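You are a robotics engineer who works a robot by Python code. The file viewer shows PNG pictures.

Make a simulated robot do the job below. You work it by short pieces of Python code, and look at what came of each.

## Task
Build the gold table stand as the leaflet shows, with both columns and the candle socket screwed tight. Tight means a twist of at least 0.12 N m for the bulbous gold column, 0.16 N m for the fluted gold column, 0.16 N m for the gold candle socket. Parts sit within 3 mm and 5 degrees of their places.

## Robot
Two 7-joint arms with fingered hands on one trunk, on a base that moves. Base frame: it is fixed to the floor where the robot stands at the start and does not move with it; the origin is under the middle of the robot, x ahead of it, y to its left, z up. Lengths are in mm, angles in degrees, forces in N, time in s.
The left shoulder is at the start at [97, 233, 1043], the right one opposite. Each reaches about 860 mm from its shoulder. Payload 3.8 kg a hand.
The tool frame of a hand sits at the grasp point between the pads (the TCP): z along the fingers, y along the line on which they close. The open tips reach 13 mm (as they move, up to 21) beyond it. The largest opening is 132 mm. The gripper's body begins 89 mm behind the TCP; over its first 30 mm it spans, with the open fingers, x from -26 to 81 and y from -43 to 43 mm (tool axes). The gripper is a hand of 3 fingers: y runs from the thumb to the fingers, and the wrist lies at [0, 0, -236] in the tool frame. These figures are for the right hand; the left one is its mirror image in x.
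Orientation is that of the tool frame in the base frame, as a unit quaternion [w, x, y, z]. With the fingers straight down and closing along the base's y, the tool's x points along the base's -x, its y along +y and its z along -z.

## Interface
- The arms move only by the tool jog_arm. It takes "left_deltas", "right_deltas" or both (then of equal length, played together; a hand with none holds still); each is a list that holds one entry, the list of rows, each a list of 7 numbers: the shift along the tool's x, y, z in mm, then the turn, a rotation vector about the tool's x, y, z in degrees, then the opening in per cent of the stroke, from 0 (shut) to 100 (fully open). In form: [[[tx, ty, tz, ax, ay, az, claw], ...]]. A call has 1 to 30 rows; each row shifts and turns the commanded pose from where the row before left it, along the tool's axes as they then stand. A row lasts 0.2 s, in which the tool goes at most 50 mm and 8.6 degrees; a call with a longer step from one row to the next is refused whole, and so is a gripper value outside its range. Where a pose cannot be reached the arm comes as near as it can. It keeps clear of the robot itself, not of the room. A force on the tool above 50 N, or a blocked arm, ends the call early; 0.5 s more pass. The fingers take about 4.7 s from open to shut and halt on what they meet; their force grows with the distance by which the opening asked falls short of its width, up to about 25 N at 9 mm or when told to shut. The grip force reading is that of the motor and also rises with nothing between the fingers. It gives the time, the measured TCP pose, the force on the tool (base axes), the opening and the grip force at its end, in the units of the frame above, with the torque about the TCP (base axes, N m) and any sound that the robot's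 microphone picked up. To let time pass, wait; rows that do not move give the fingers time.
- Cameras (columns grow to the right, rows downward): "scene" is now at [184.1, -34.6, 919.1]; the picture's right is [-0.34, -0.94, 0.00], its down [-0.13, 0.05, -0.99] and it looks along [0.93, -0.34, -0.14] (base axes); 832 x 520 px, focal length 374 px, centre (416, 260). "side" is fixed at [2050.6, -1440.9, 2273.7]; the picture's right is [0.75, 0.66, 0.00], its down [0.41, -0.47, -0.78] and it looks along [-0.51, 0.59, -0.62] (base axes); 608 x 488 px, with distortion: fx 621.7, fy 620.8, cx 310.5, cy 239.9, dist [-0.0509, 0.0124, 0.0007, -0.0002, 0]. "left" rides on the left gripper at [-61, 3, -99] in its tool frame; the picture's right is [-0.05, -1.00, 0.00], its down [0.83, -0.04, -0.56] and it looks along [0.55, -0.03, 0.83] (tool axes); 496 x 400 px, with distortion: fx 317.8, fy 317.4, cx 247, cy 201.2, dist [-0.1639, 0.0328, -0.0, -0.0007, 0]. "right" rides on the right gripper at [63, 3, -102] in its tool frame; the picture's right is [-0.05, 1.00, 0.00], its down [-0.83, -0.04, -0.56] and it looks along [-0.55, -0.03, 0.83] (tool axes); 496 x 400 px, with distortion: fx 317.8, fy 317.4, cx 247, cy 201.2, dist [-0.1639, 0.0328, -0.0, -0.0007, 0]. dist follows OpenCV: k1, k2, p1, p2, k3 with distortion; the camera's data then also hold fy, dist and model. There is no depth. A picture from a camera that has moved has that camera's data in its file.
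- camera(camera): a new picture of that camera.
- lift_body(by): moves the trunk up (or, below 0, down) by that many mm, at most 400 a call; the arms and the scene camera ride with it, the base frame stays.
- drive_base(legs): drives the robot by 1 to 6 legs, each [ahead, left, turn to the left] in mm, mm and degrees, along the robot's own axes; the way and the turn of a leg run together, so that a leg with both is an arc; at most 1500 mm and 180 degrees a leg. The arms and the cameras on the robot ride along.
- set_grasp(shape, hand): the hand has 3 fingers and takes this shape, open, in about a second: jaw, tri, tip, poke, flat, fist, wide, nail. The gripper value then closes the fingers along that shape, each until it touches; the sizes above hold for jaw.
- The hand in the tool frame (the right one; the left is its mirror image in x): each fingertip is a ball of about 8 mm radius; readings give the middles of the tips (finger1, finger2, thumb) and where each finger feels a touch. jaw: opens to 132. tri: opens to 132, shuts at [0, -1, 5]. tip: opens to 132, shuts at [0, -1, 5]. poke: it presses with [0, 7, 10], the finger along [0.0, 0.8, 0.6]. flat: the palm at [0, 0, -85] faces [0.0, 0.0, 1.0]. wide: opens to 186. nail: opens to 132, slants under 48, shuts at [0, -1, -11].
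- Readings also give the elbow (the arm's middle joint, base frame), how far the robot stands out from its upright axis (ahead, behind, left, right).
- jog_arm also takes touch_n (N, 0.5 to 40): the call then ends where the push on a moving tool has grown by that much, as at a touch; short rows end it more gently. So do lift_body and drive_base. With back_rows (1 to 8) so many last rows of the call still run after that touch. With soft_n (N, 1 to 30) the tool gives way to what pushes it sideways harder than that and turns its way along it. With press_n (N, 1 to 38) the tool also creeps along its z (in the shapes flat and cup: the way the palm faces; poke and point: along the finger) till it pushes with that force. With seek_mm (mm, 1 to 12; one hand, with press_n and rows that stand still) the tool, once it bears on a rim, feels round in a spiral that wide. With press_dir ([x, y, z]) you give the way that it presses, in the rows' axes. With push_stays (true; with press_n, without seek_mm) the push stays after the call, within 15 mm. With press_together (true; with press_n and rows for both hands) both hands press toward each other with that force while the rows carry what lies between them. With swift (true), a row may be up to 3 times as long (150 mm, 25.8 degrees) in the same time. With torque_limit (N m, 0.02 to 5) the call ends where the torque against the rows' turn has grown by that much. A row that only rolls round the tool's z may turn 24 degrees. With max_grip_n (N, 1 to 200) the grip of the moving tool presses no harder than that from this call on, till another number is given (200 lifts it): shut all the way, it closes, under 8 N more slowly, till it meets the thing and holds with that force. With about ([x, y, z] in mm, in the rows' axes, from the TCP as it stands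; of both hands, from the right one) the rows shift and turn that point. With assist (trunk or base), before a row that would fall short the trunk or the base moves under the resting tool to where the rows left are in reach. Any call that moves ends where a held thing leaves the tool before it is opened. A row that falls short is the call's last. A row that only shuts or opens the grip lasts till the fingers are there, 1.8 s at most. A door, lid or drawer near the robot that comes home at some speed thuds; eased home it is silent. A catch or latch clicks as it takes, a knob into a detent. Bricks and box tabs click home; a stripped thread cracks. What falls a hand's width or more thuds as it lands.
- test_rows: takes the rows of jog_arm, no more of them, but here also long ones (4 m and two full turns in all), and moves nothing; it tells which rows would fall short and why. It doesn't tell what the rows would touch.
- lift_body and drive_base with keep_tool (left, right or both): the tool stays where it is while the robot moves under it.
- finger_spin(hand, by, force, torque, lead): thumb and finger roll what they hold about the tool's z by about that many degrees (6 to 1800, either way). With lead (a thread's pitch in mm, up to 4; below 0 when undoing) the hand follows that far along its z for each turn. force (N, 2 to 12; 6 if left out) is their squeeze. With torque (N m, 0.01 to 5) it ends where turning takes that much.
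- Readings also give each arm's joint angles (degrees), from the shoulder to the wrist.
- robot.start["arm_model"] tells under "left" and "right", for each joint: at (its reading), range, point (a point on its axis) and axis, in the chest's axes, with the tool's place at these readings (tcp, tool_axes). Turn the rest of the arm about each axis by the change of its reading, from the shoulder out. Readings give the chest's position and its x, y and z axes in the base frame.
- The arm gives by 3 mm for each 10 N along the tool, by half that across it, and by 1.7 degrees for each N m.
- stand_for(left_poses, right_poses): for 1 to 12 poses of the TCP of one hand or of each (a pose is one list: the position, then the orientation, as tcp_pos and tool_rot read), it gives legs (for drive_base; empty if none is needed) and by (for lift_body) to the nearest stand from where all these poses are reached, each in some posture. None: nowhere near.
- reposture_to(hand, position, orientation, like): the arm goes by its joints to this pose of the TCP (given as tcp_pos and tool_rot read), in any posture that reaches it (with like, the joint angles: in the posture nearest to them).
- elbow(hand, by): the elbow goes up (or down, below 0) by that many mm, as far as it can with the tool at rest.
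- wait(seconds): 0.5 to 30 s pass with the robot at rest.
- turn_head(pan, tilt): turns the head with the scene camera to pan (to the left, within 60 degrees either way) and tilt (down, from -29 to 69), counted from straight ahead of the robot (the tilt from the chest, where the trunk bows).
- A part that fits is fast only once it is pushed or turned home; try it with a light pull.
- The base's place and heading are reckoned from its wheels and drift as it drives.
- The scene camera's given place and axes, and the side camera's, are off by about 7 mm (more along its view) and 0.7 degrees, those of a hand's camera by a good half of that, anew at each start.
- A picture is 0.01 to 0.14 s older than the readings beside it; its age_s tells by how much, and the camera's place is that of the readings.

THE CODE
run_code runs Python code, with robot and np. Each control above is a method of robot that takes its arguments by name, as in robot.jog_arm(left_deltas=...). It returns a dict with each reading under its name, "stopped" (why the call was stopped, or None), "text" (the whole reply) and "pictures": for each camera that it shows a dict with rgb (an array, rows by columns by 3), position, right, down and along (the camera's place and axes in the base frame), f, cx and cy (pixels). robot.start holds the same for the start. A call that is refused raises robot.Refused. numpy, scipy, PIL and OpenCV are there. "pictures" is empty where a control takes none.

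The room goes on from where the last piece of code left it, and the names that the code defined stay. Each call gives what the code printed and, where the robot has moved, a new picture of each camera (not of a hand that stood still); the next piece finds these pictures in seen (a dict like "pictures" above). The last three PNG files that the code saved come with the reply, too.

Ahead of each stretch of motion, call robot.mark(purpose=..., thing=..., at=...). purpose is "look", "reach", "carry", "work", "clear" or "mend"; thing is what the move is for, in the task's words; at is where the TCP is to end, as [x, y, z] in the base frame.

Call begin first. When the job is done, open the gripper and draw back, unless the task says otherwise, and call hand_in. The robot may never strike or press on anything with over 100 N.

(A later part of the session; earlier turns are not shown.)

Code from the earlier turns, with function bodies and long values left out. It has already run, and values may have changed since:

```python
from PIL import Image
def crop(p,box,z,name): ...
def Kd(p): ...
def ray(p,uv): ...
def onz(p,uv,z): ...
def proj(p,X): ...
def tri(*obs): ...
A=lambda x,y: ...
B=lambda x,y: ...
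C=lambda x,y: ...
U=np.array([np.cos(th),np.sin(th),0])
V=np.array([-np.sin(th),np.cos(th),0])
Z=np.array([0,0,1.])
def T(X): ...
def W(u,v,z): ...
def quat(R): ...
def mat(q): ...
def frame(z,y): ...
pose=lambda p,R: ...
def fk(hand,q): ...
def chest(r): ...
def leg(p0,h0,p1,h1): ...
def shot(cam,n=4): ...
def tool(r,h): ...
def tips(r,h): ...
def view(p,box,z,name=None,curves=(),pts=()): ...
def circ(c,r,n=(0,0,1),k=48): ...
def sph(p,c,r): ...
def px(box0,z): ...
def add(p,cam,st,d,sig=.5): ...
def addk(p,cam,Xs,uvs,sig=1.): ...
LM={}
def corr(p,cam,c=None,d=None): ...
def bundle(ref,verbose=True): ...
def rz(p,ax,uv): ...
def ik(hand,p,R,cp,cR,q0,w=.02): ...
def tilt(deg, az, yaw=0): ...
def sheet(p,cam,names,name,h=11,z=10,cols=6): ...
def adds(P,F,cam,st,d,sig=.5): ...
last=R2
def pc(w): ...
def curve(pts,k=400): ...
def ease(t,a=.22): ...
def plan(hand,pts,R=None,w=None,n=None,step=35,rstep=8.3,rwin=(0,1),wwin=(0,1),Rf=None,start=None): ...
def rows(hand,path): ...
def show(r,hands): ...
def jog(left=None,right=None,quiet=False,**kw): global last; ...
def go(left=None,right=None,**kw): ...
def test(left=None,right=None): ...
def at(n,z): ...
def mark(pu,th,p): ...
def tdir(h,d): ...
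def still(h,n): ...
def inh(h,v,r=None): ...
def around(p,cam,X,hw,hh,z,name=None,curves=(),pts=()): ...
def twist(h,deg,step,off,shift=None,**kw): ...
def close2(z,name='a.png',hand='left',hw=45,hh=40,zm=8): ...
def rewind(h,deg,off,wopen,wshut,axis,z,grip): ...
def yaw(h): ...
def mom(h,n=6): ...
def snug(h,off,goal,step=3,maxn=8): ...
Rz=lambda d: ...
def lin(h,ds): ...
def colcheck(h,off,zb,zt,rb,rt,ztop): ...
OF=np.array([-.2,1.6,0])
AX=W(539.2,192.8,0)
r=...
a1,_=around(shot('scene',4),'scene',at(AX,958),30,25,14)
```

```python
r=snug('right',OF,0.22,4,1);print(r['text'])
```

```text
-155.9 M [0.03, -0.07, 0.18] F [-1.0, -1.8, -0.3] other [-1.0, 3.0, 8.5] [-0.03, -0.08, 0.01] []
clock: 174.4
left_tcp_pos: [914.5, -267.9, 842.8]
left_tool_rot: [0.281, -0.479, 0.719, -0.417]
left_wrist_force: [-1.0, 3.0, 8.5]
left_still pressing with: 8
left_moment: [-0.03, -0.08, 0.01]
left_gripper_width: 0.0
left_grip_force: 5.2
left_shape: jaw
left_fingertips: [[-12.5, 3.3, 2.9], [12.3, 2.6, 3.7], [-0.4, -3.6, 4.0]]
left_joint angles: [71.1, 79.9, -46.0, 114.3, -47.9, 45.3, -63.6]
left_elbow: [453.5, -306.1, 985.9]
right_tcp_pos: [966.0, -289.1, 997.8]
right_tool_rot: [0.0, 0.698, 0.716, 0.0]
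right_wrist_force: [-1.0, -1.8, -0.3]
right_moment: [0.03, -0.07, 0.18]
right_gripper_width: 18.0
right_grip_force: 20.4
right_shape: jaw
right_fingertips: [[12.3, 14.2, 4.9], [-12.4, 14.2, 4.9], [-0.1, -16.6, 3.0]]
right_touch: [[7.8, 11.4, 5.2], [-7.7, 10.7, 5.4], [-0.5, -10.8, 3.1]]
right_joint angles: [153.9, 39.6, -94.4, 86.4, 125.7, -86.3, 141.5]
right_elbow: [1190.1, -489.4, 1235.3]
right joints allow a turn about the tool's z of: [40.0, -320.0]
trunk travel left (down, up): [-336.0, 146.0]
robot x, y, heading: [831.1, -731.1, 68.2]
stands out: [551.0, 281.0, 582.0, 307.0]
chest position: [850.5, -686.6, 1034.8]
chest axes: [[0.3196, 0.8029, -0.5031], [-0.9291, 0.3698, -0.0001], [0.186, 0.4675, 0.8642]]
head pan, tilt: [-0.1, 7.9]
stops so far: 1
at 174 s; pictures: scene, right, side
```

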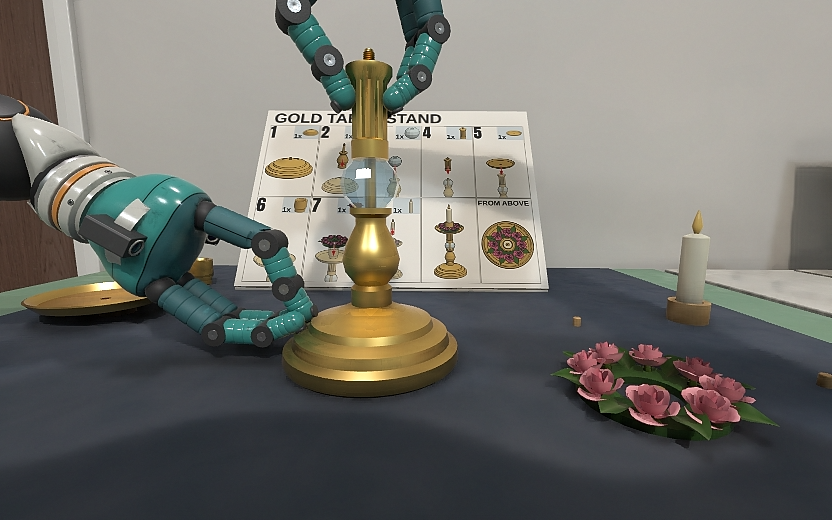

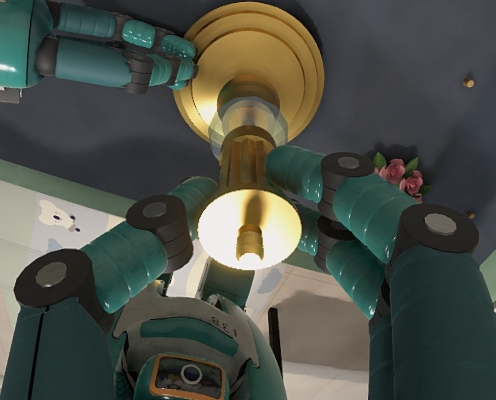

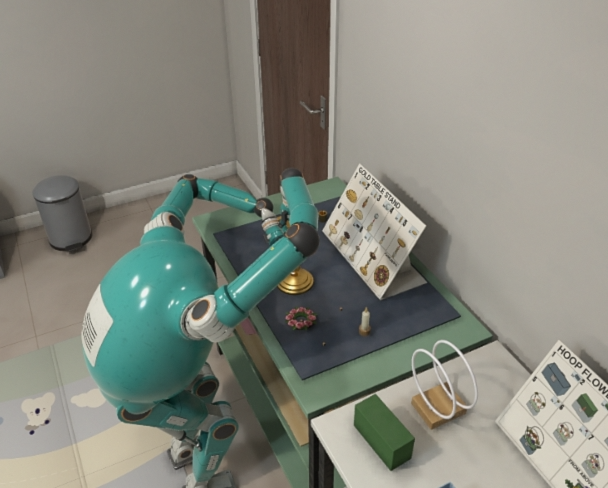

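```python
mark('work','fluted gold column',at(AX,998))
jog(left=still('left',4),press_n=16,press_dir=tdir('left',-Z),push_stays=True)
r=snug('right',OF,0.25,3,3)
```

```text
left T [482.8 192.2 841.7] z [ 0.873  0.004 -0.489] F [-4.6, 2.1, 15.9] M [-0.1, -0.17, -0.04] w 0.0 g 4.7 
   tips [[-11.7, 2.1, 3.5], [11.1, 1.6, 3.6], [0.1, -3.3, 3.9]] q [70.6, 79.7, -45.7, 114.1, -47.6, 45.2, -64.3]
  > left_mean force: [-2.7, 1.48, 13.04]
  > left_still pressing with: 16
  > left_touch: [-, -, [0.3, -4.0, 11.4]]
  > right_mean force: [-0.1, -1.75, 0.14]
  > right_touch: [[9.1, 10.9, 5.3], [-8.2, 10.6, 5.1], [-0.2, -10.5, 2.7]]
  > left joints allow a turn about the tool's z of: [120.0, -300.0]
-158.7 M [0.01, -0.05, 0.22] F [0.6, -1.4, 0.4] other [-4.8, 1.4, 15.1] [-0.09, -0.18, 0.01] []
-161.7 M [0.02, -0.06, 0.2] F [-0.2, -0.2, 0.0] other [-3.7, 0.9, 16.4] [-0.07, -0.2, -0.01] []
-164.7 M [0.03, -0.02, 0.23] F [-1.6, -0.6, 1.2] other [-2.7, 0.0, 15.2] [-0.1, -0.16, -0.02] []
at 178 s; pictures: scene, right, side
```

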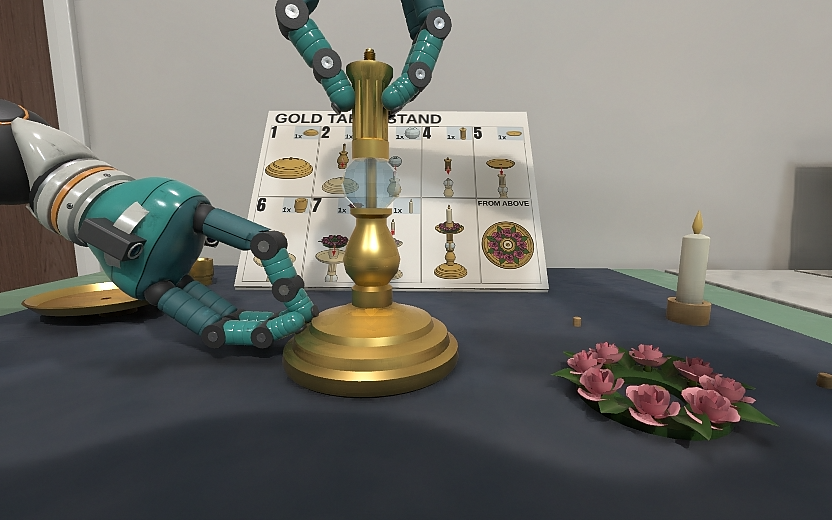

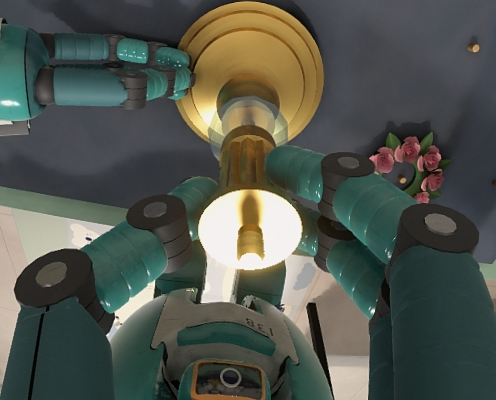

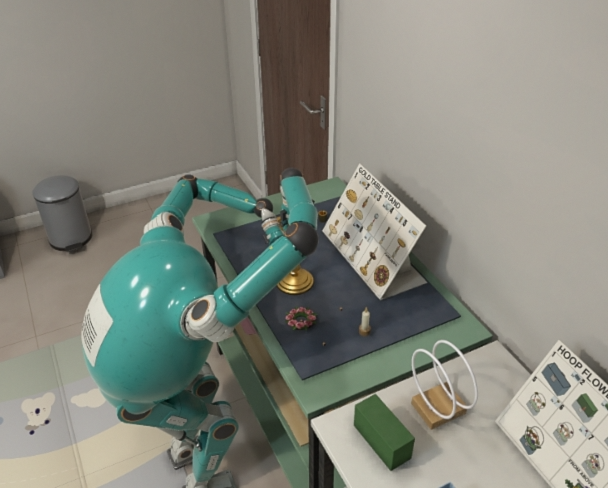

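```python
P=shot('scene',4);AX=W(540.8,192.8,0)
around(P,'scene',at(AX,920),100,190,3.5,'a.png',[circ(at(AX,1028),3,k=16),circ(at(AX,920.3),14.7),circ(at(AX,819.8),64.2,k=120),circ(at(AX,1015.7),15.9)])
RholdR=tilt(60,186,186);dR=np.cos(np.radians(6))*U+np.sin(np.radians(6))*V;pholdR=at(AX,846)+55.5*dR
Rdish=tilt(0,0,60);pdish=at('dish',833.5)
def plans():
    p0=tool(last,'right')[0];l0=tool(last,'left')[0]
    pr=plan('right',[p0+55*Z,p0+70*Z+30*U,at(AX,1030)+140*dR,pholdR+60*Z+25*dR,pholdR+8*Z],RholdR,w=0,n=28,rwin=(.3,.85),wwin=(.4,.75))
    pl=plan('left',[l0+70*Z-25*U,pdish+150*Z,pdish+40*Z],Rdish,w=132,n=28,rwin=(.1,.85),wwin=(.15,.98))
    return pl,pr
pl,pr=plans();print([T(q).tolist() for q,_,_ in pr[::2]]);test(pl,pr)
cp,cR=chest(last);q,e,pts=ik('right',pholdR,RholdR,cp,cR,np.array([110,70,-80,110,130,-50,120.]));print(q.round(),e,T(pts[3]),T(pts[5]))
```

```text
[[538.5, 192.5, 999.1], [538.7, 192.5, 1010.0], [540.5, 192.5, 1031.7], [552.9, 192.5, 1059.9], [585.8, 195.2, 1059.8], [618.0, 199.1, 1050.9], [647.5, 203.1, 1036.1], [660.7, 205.2, 1006.4], [653.1, 204.6, 973.9], [638.8, 203.1, 943.6], [624.3, 201.6, 913.3], [610.7, 200.1, 884.7], [601.3, 199.2, 865.1], [596.6, 198.7, 855.2]]
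every row is in reach
left fingertips at the last pose, as now bent (base frame): [[732.0, -79.0, 866.0], [746.0, -98.0, 866.0], [744.0, -85.0, 865.0]]
right fingertips at the last pose, as now bent (base frame): [[1028.0, -295.0, 837.0], [1021.0, -318.0, 837.0], [1011.0, -302.0, 866.0]]
[ 98.  73. -76. 112. 140. -35. 114.] 0.0027119283238109717 [1045.4   62.3 1028.2] [799.5 220.1 964.2]
at 178 s; pictures: scene, side, a.png
```

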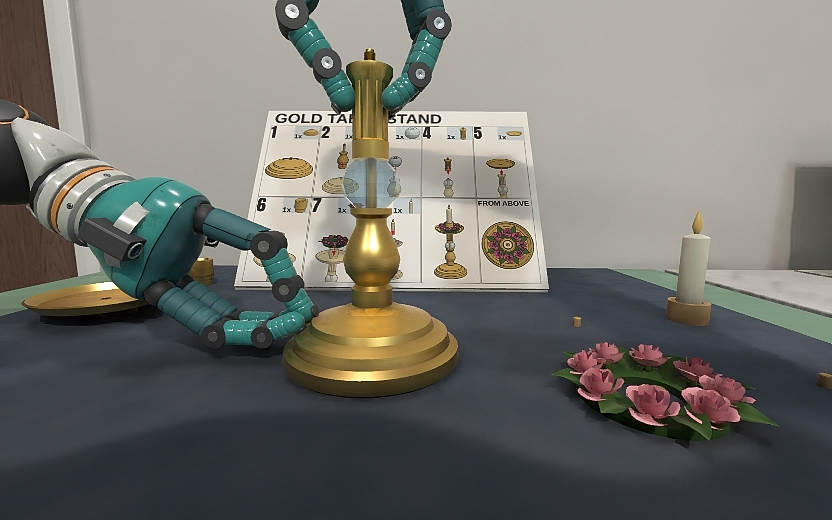

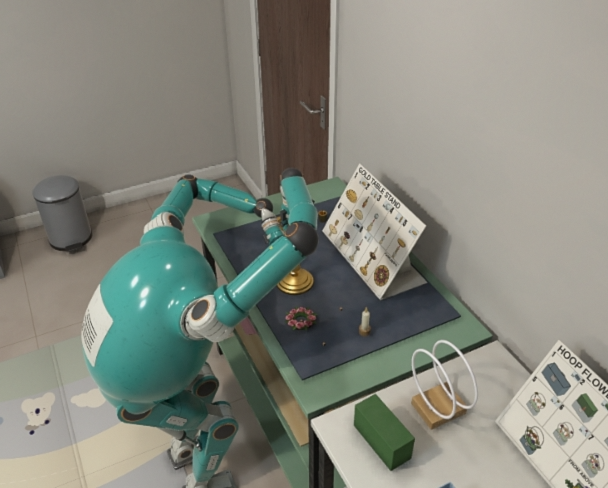

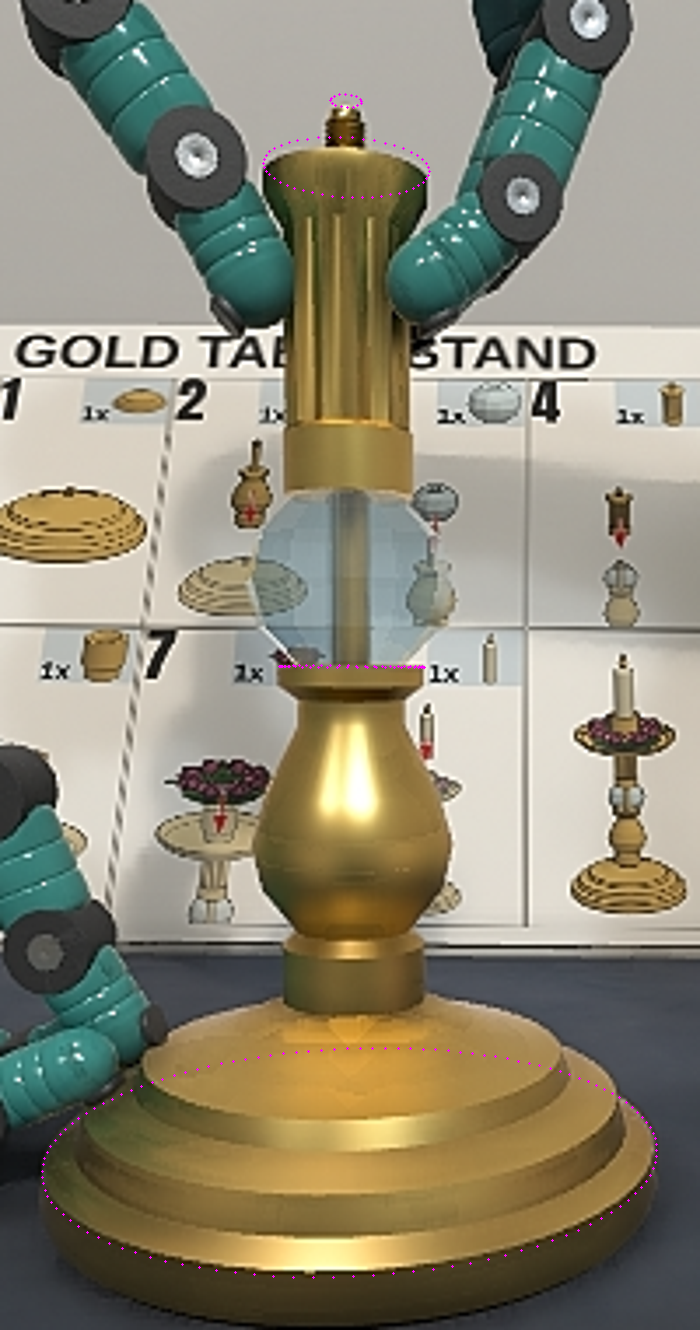

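```python
mark('clear','fluted gold column',at(AX,1060))
jog(right=[[0,0,0,0,0,0,pc(42)]],quiet=True)
pl,pr=plans()
mark('reach','gold dish',pdish)
r=go(pl,pr);R9=r;P9={c:shot(c,4) for c in('scene','left','right')}
q=corr(P9['left'],'left');view(q,(40,0,460,300),3.5,'a.png',[circ(at('dish',831.3),60,k=120),circ(LM['dish'],4.2,k=16)]+[sph(q,t,8) for t in tips(r,'left')])
q=corr(P9['right'],'right');view(q,(100,0,496,300),3.5,'b.png',[circ(at(AX,819.8),64.2,k=120),circ(at(AX,849.6),15)])
q=corr(P9['scene'],'scene');view(q,(0,210,230,340),6,'c.png',[circ(at('dish',831.3),60,k=120),circ(LM['dish'],4.2,k=16)]+[sph(q,t,8) for t in tips(r,'left')]);
```

```text
left T [253.1 291.6 868.8] z [-0.02  -0.003 -1.   ] F [0.6, 0.1, -0.8] M [0.01, 0.02, 0.0] w 131.8 g 0.1 
   tips [[-11.4, 74.1, 4.9], [12.1, 74.4, 4.5], [-0.1, -74.7, 3.7]] q [106.8, 78.3, -64.8, 89.4, -84.7, 96.4, 5.7]
right T [594.4 198.9 853.9] z [-0.861 -0.088 -0.501] F [-0.7, -0.2, -0.1] M [0.0, -0.01, 0.0] w 0.1 g 3.1 
   tips [[12.4, 4.3, 5.4], [-12.5, 4.6, 4.2], [0.3, -3.4, 2.9]] q [103.2, 74.1, -80.9, 112.6, 143.5, -33.7, 111.2]
  > left joints allow a turn about the tool's z of: [170.0, -160.0]
  > right joints allow a turn about the tool's z of: [70.0, -310.0]
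at 186 s; pictures: scene, right, left, side, a.png, b.png, c.png
```

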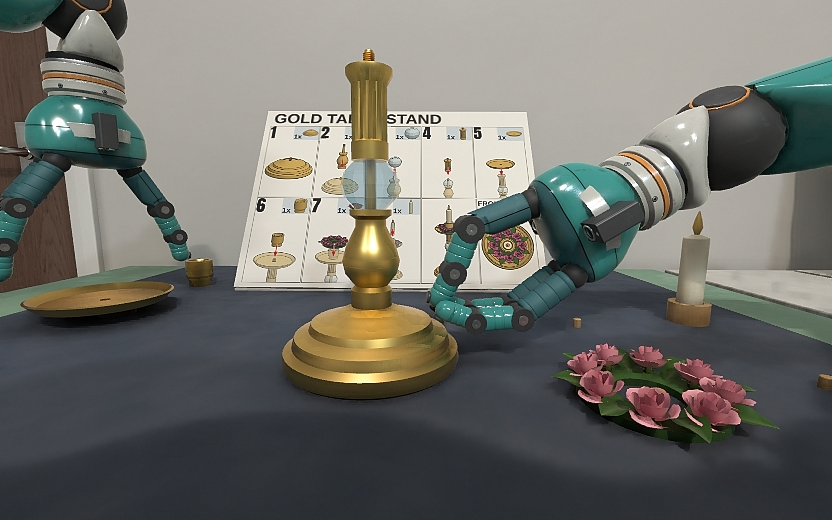

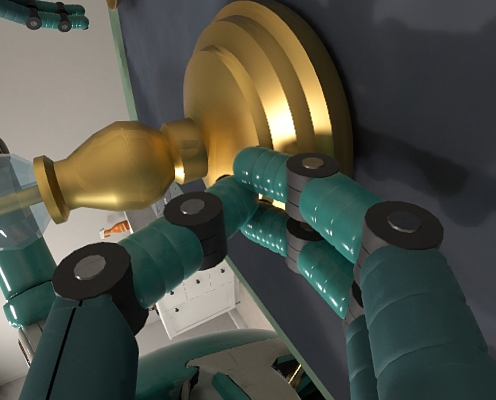

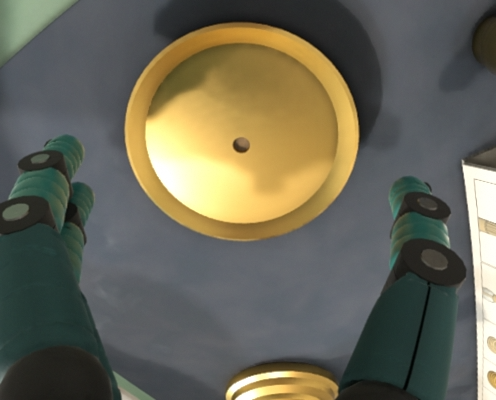

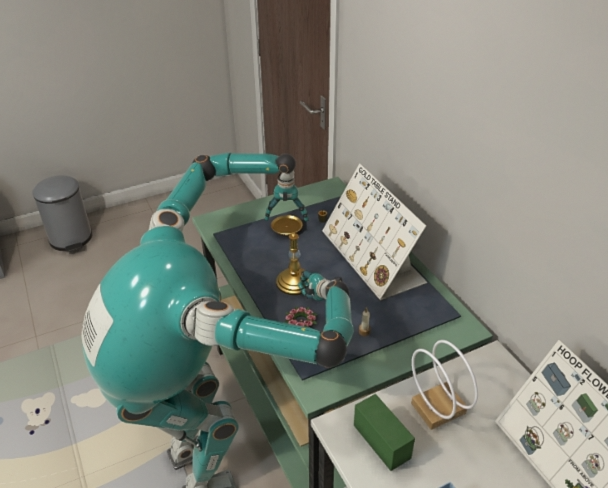

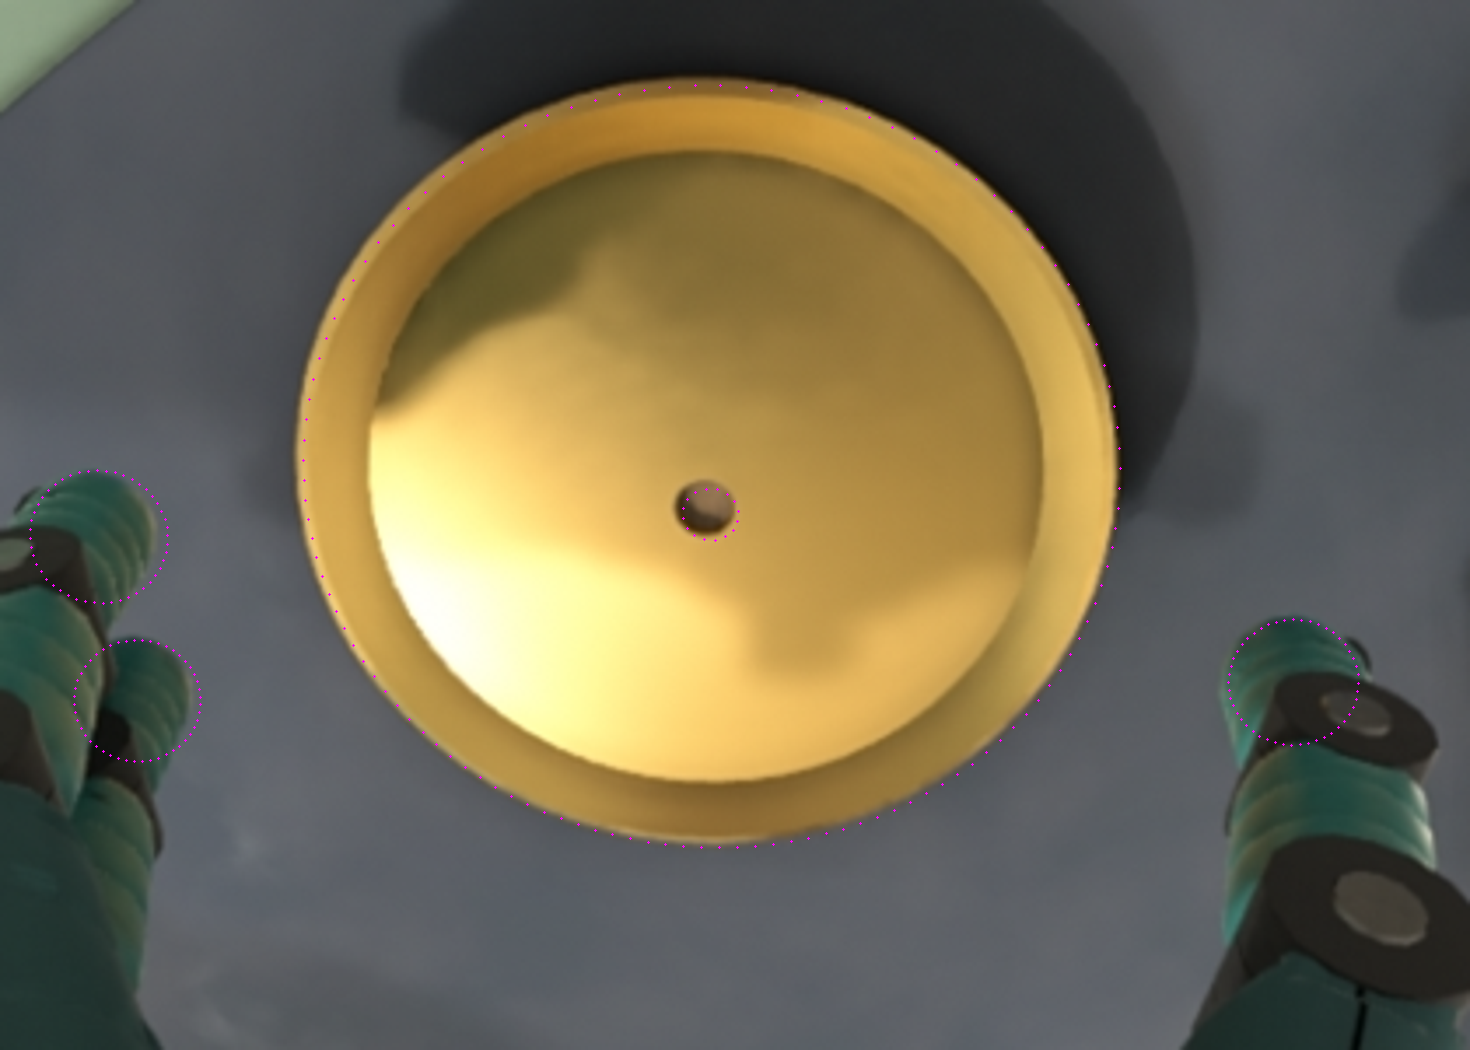

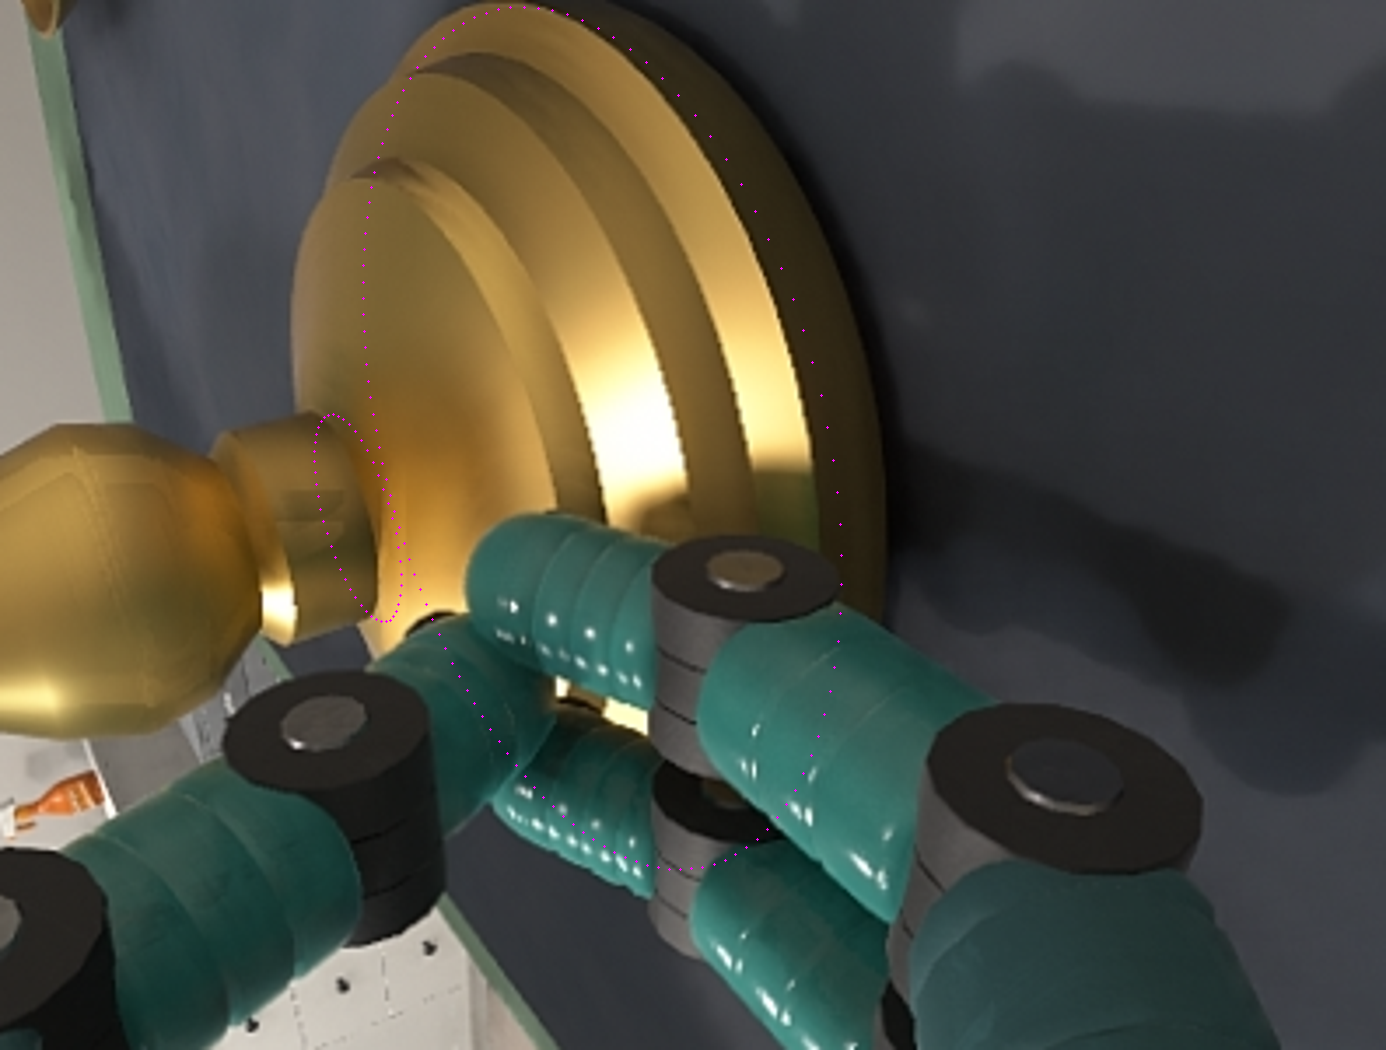

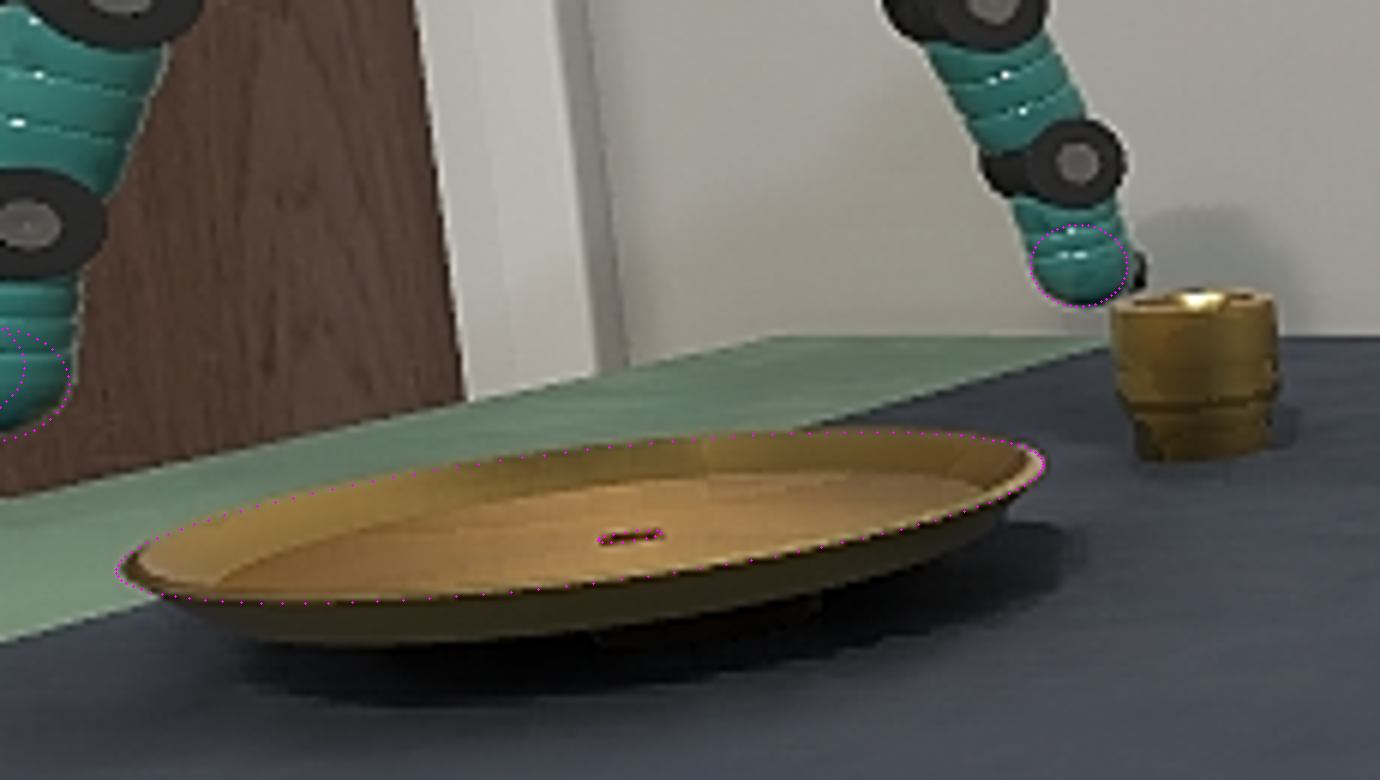

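```python
pdish=at('dish',833.5)+Rdish@np.array([-.7,.5,0])
go(plan('left',[pdish],Rdish,n=6),plan('right',[pholdR+4*Z+1*dR],RholdR,n=6))
r=jog(left=[[0,0,0,0,0,0,pc(108)]],max_grip_n=10);Rg=r
P9={c:shot(c,4) for c in('scene','left')}
q=corr(P9['left'],'left');view(q,(40,0,460,330),3.5,'a.png',[circ(at('dish',831.3),60,k=120),circ(LM['dish'],4.2,k=16)])
q=corr(P9['scene'],'scene');view(q,(0,210,230,340),6,'c.png',[circ(at('dish',831.3),60,k=120),circ(LM['dish'],4.2,k=16)]);
```

```text
left T [250.9 292.2 834.4] z [ 0.004 -0.006 -1.   ] F [0.4, 0.4, -0.2] M [0.04, -0.06, 0.01] w 131.8 g 0.0 
   tips [[-11.4, 74.1, 4.9], [12.1, 74.4, 4.5], [-0.1, -74.7, 3.7]] q [102.5, 78.4, -65.1, 89.9, -85.4, 91.6, 5.2]
right T [597.8 198.4 850.4] z [-0.861 -0.088 -0.501] F [0.1, -0.3, -0.5] M [0.01, -0.01, 0.0] w 0.1 g 3.4 
   tips [[12.4, 4.3, 5.4], [-12.5, 4.6, 4.2], [-0.7, -3.9, 3.8]] q [102.5, 74.3, -80.7, 112.5, 143.5, -33.8, 110.5]
  > left joints allow a turn about the tool's z of: [170.0, -160.0]
  > right joints allow a turn about the tool's z of: [80.0, -310.0]
left T [251.4 292.2 834.1] z [ 0.004 -0.006 -1.   ] F [0.3, -1.1, 0.5] M [0.01, -0.05, -0.03] w 114.2 g 9.7 
   tips [[-12.5, 64.1, 5.9], [12.4, 64.5, 5.7], [0.0, -65.0, 4.9]] q [102.5, 78.3, -65.2, 90.0, -85.4, 91.6, 5.3]
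  > left_mean force: [0.13, -0.12, 0.04]
  > left_touch: [[-10.1, 57.4, 3.3], [10.3, 58.0, 2.9], [-2.0, -58.9, 2.5]]
  > right_mean force: [0.03, 0.0, -0.05]
  > left joints allow a turn about the tool's z of: [170.0, -160.0]
at 190 s; pictures: scene, right, left, side, a.png, c.png
```

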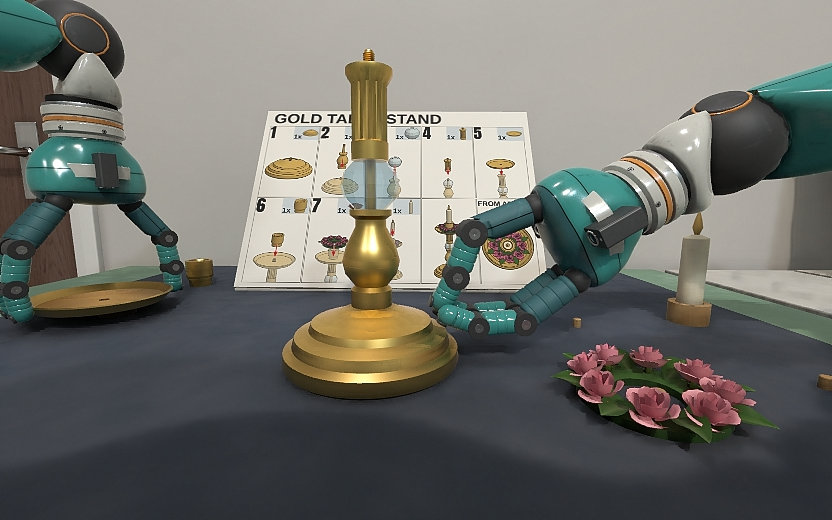

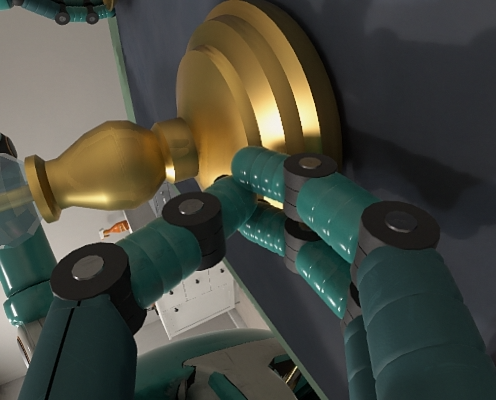

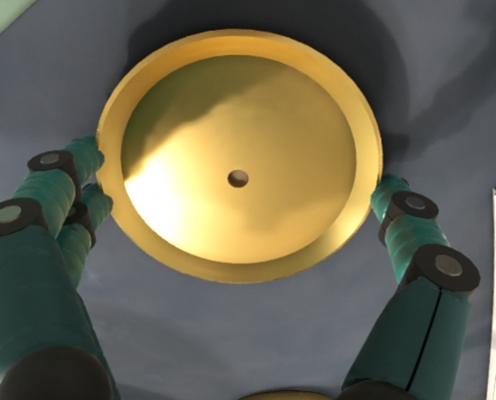

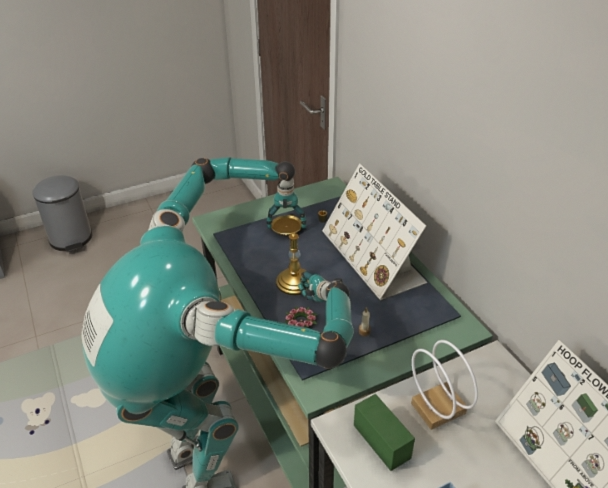

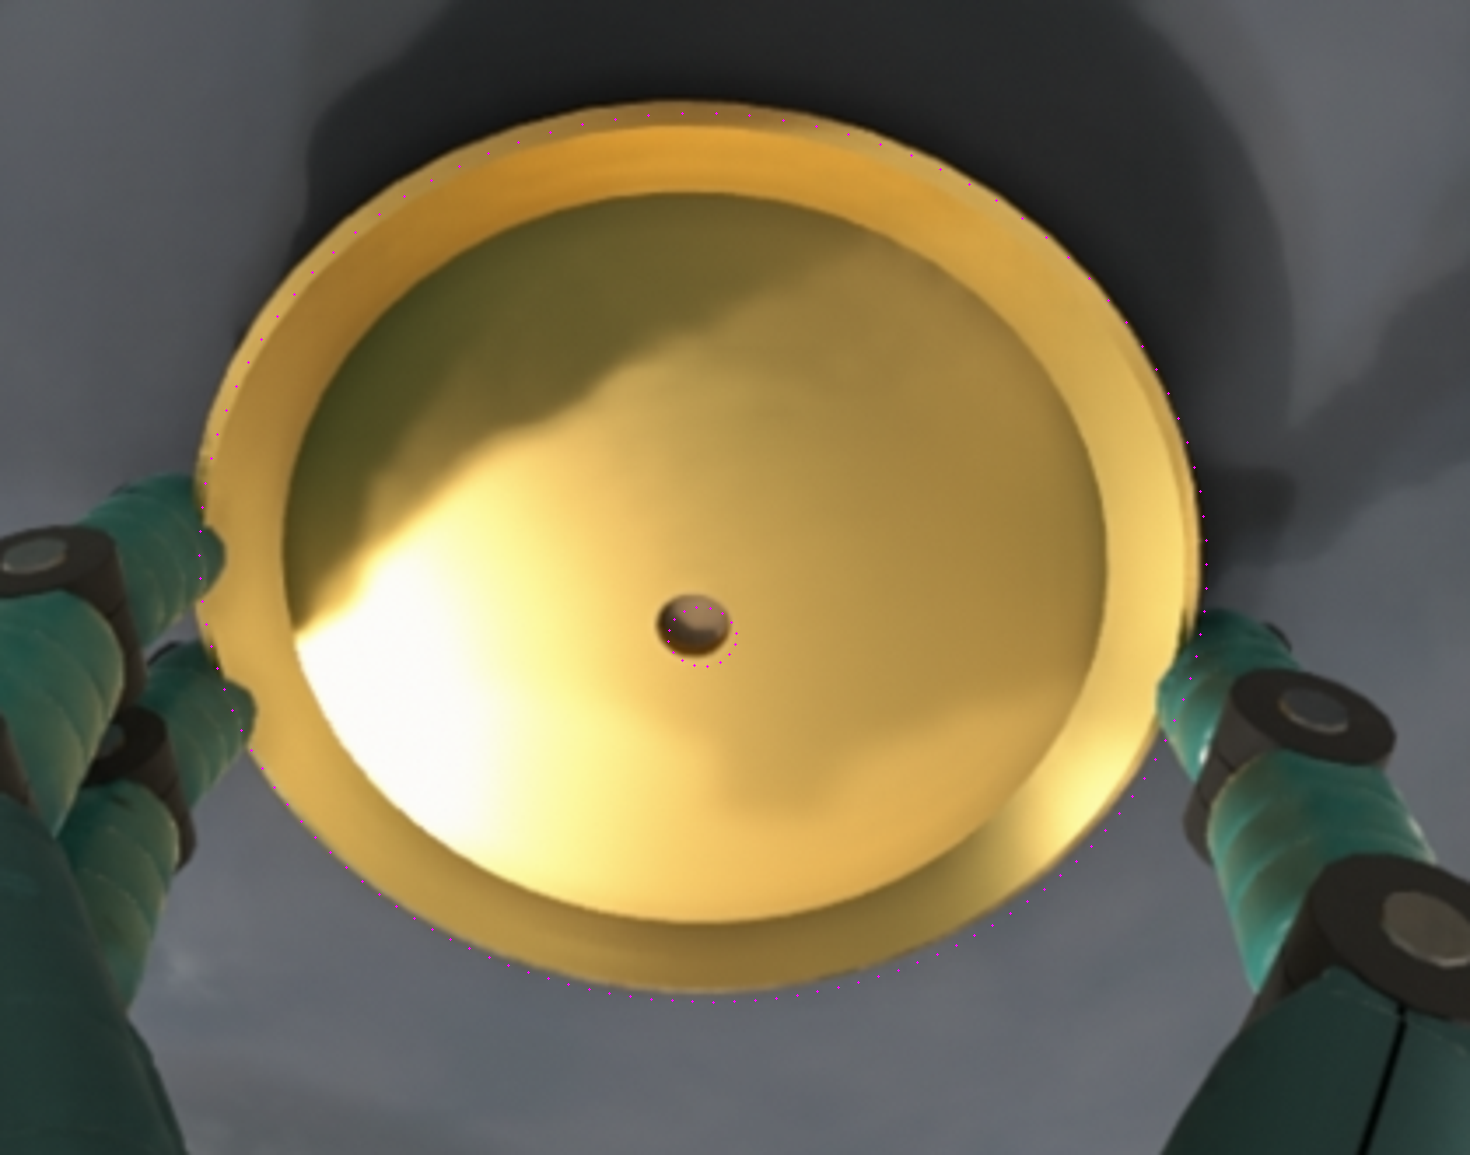

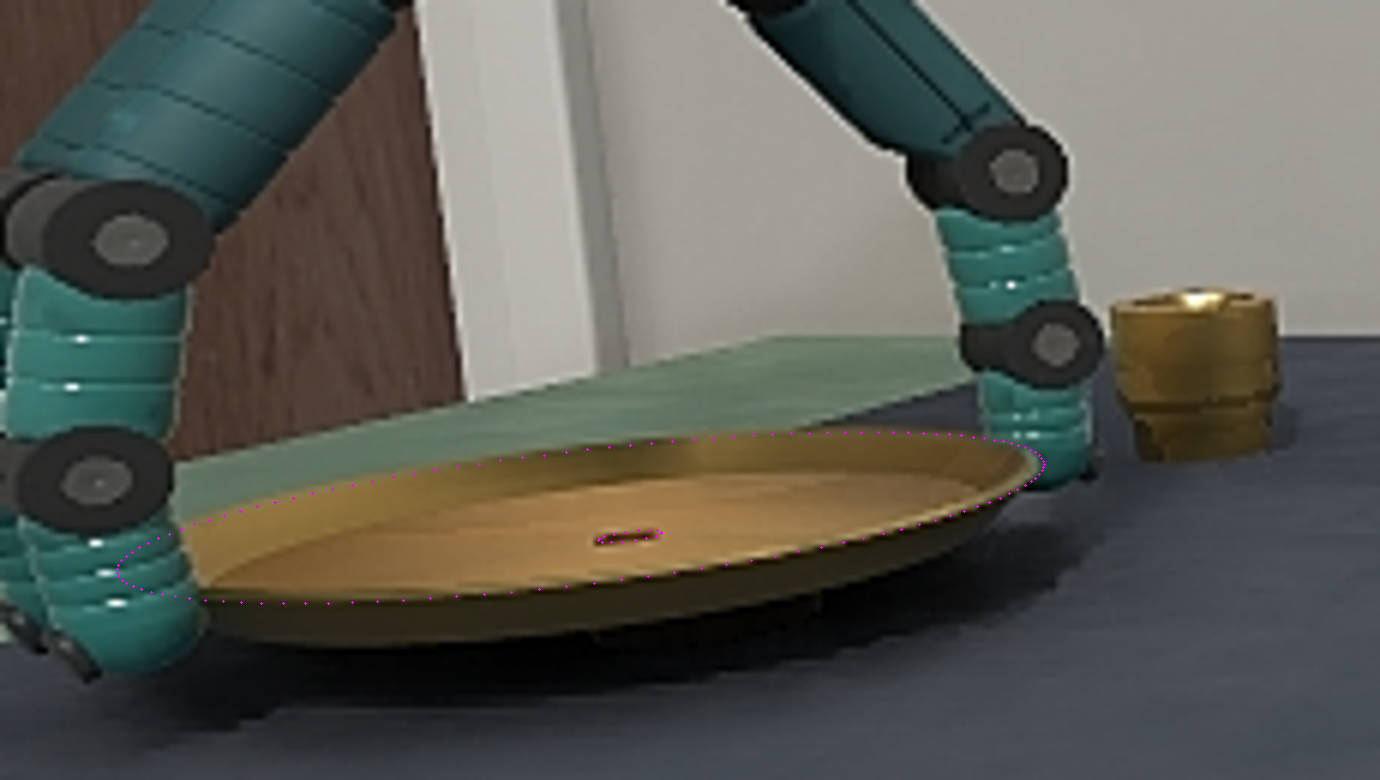

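```python
p0,R0=tool(last,'left');OD=R0.T@(LM['dish']-p0)+[-1.3,1,0];print(OD)
Rdp=Rz(28)@R0;pp=at(AX,1026.3+2.8+5)-Rdp@OD
path=plan('left',[p0+50*Z,p0+250*Z+30*U,pp+45*Z,pp],Rdp,n=22,rwin=(.2,.9));print([T(q).tolist() for q,_,_ in path[::2]])
t=robot.test_rows(left_deltas=[rows('left',path)])['text'];print(t)
if t.startswith('every'):
    mark('work','gold foot',pholdR)
    jog(right=still('right',4),press_n=8,press_dir=tdir('right',-Z),push_stays=True)
    mark('carry','gold dish',pp)
    r=go(left=path)
    P10={c:shot(c,4) for c in('scene','left')};c=inh('left',OD)
    cs=[circ(c+5.7*Z,60,k=120),circ(c-2.8*Z,4.4,k=16),circ(c,4.4,k=16),circ(at(AX,1026.3),3,k=16),circ(at(AX,1014),15.9)]
    a,fs=around(P10['scene'],'scene',at(AX,1026),105,50,7,'a.png',cs);b,fl=around(P10['left'],'left',c,40,40,10,'b.png',cs)
```

```text
[-0.78426123  1.5258602   8.40735003]
[[251.4, 292.2, 837.2], [252.3, 292.2, 861.8], [256.7, 292.2, 910.7], [264.3, 292.2, 969.8], [280.4, 289.3, 1026.6], [321.4, 276.1, 1066.4], [375.0, 256.9, 1083.1], [430.6, 236.0, 1085.8], [486.2, 215.2, 1081.3], [529.4, 198.9, 1065.7], [541.4, 194.4, 1045.6]]
every row is in reach
left fingertips at the last pose, as now bent (base frame): [[931.0, -343.0, 1037.0], [953.0, -353.0, 1036.0], [996.0, -230.0, 1037.0]]
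right T [598.1 198.4 842.2] z [-0.862 -0.092 -0.498] F [0.1, -1.1, 5.1] M [0.0, 0.02, 0.01] w 0.1 g 2.8 
   tips [[12.9, 2.0, 3.9], [-12.1, 1.4, 4.6], [0.2, -5.5, 4.3]] q [101.1, 73.7, -80.4, 111.8, 143.7, -33.8, 109.4]
  > left_mean force: [0.19, -0.15, -0.03]
  > left_touch: [[-9.8, 58.6, 3.3], [10.3, 57.7, 2.9], [-2.1, -59.4, 3.9]]
  > right_mean force: [0.4, -0.65, 2.04]
  > right_still pressing with: 8
  > right_touch: [-, [-5.9, 2.9, 6.2], -]
  > right joints allow a turn about the tool's z of: [80.0, -310.0]
left T [ 540.3  191.8 1042.2] z [ 0.008 -0.001 -1.   ] F [0.6, -0.3, -1.0] M [0.01, 0.02, -0.02] w 112.8 g 9.7 
   tips [[-12.0, 62.4, 6.0], [12.4, 62.4, 5.9], [-0.3, -65.3, 4.6]] q [148.4, 51.9, -81.7, 91.8, -58.6, 98.1, 71.4]
  > left_touch: [[-10.2, 58.4, 2.3], [9.5, 57.8, 3.4], [-2.3, -58.5, 3.2]]
  > right_still pressing with: 8
  > right_touch: [[6.6, 4.2, 5.1], [-7.0, 2.9, 5.7], -]
  > left joints allow a turn about the tool's z of: [250.0, -110.0]
at 198 s; pictures: scene, right, left, side, a.png, b.png
```

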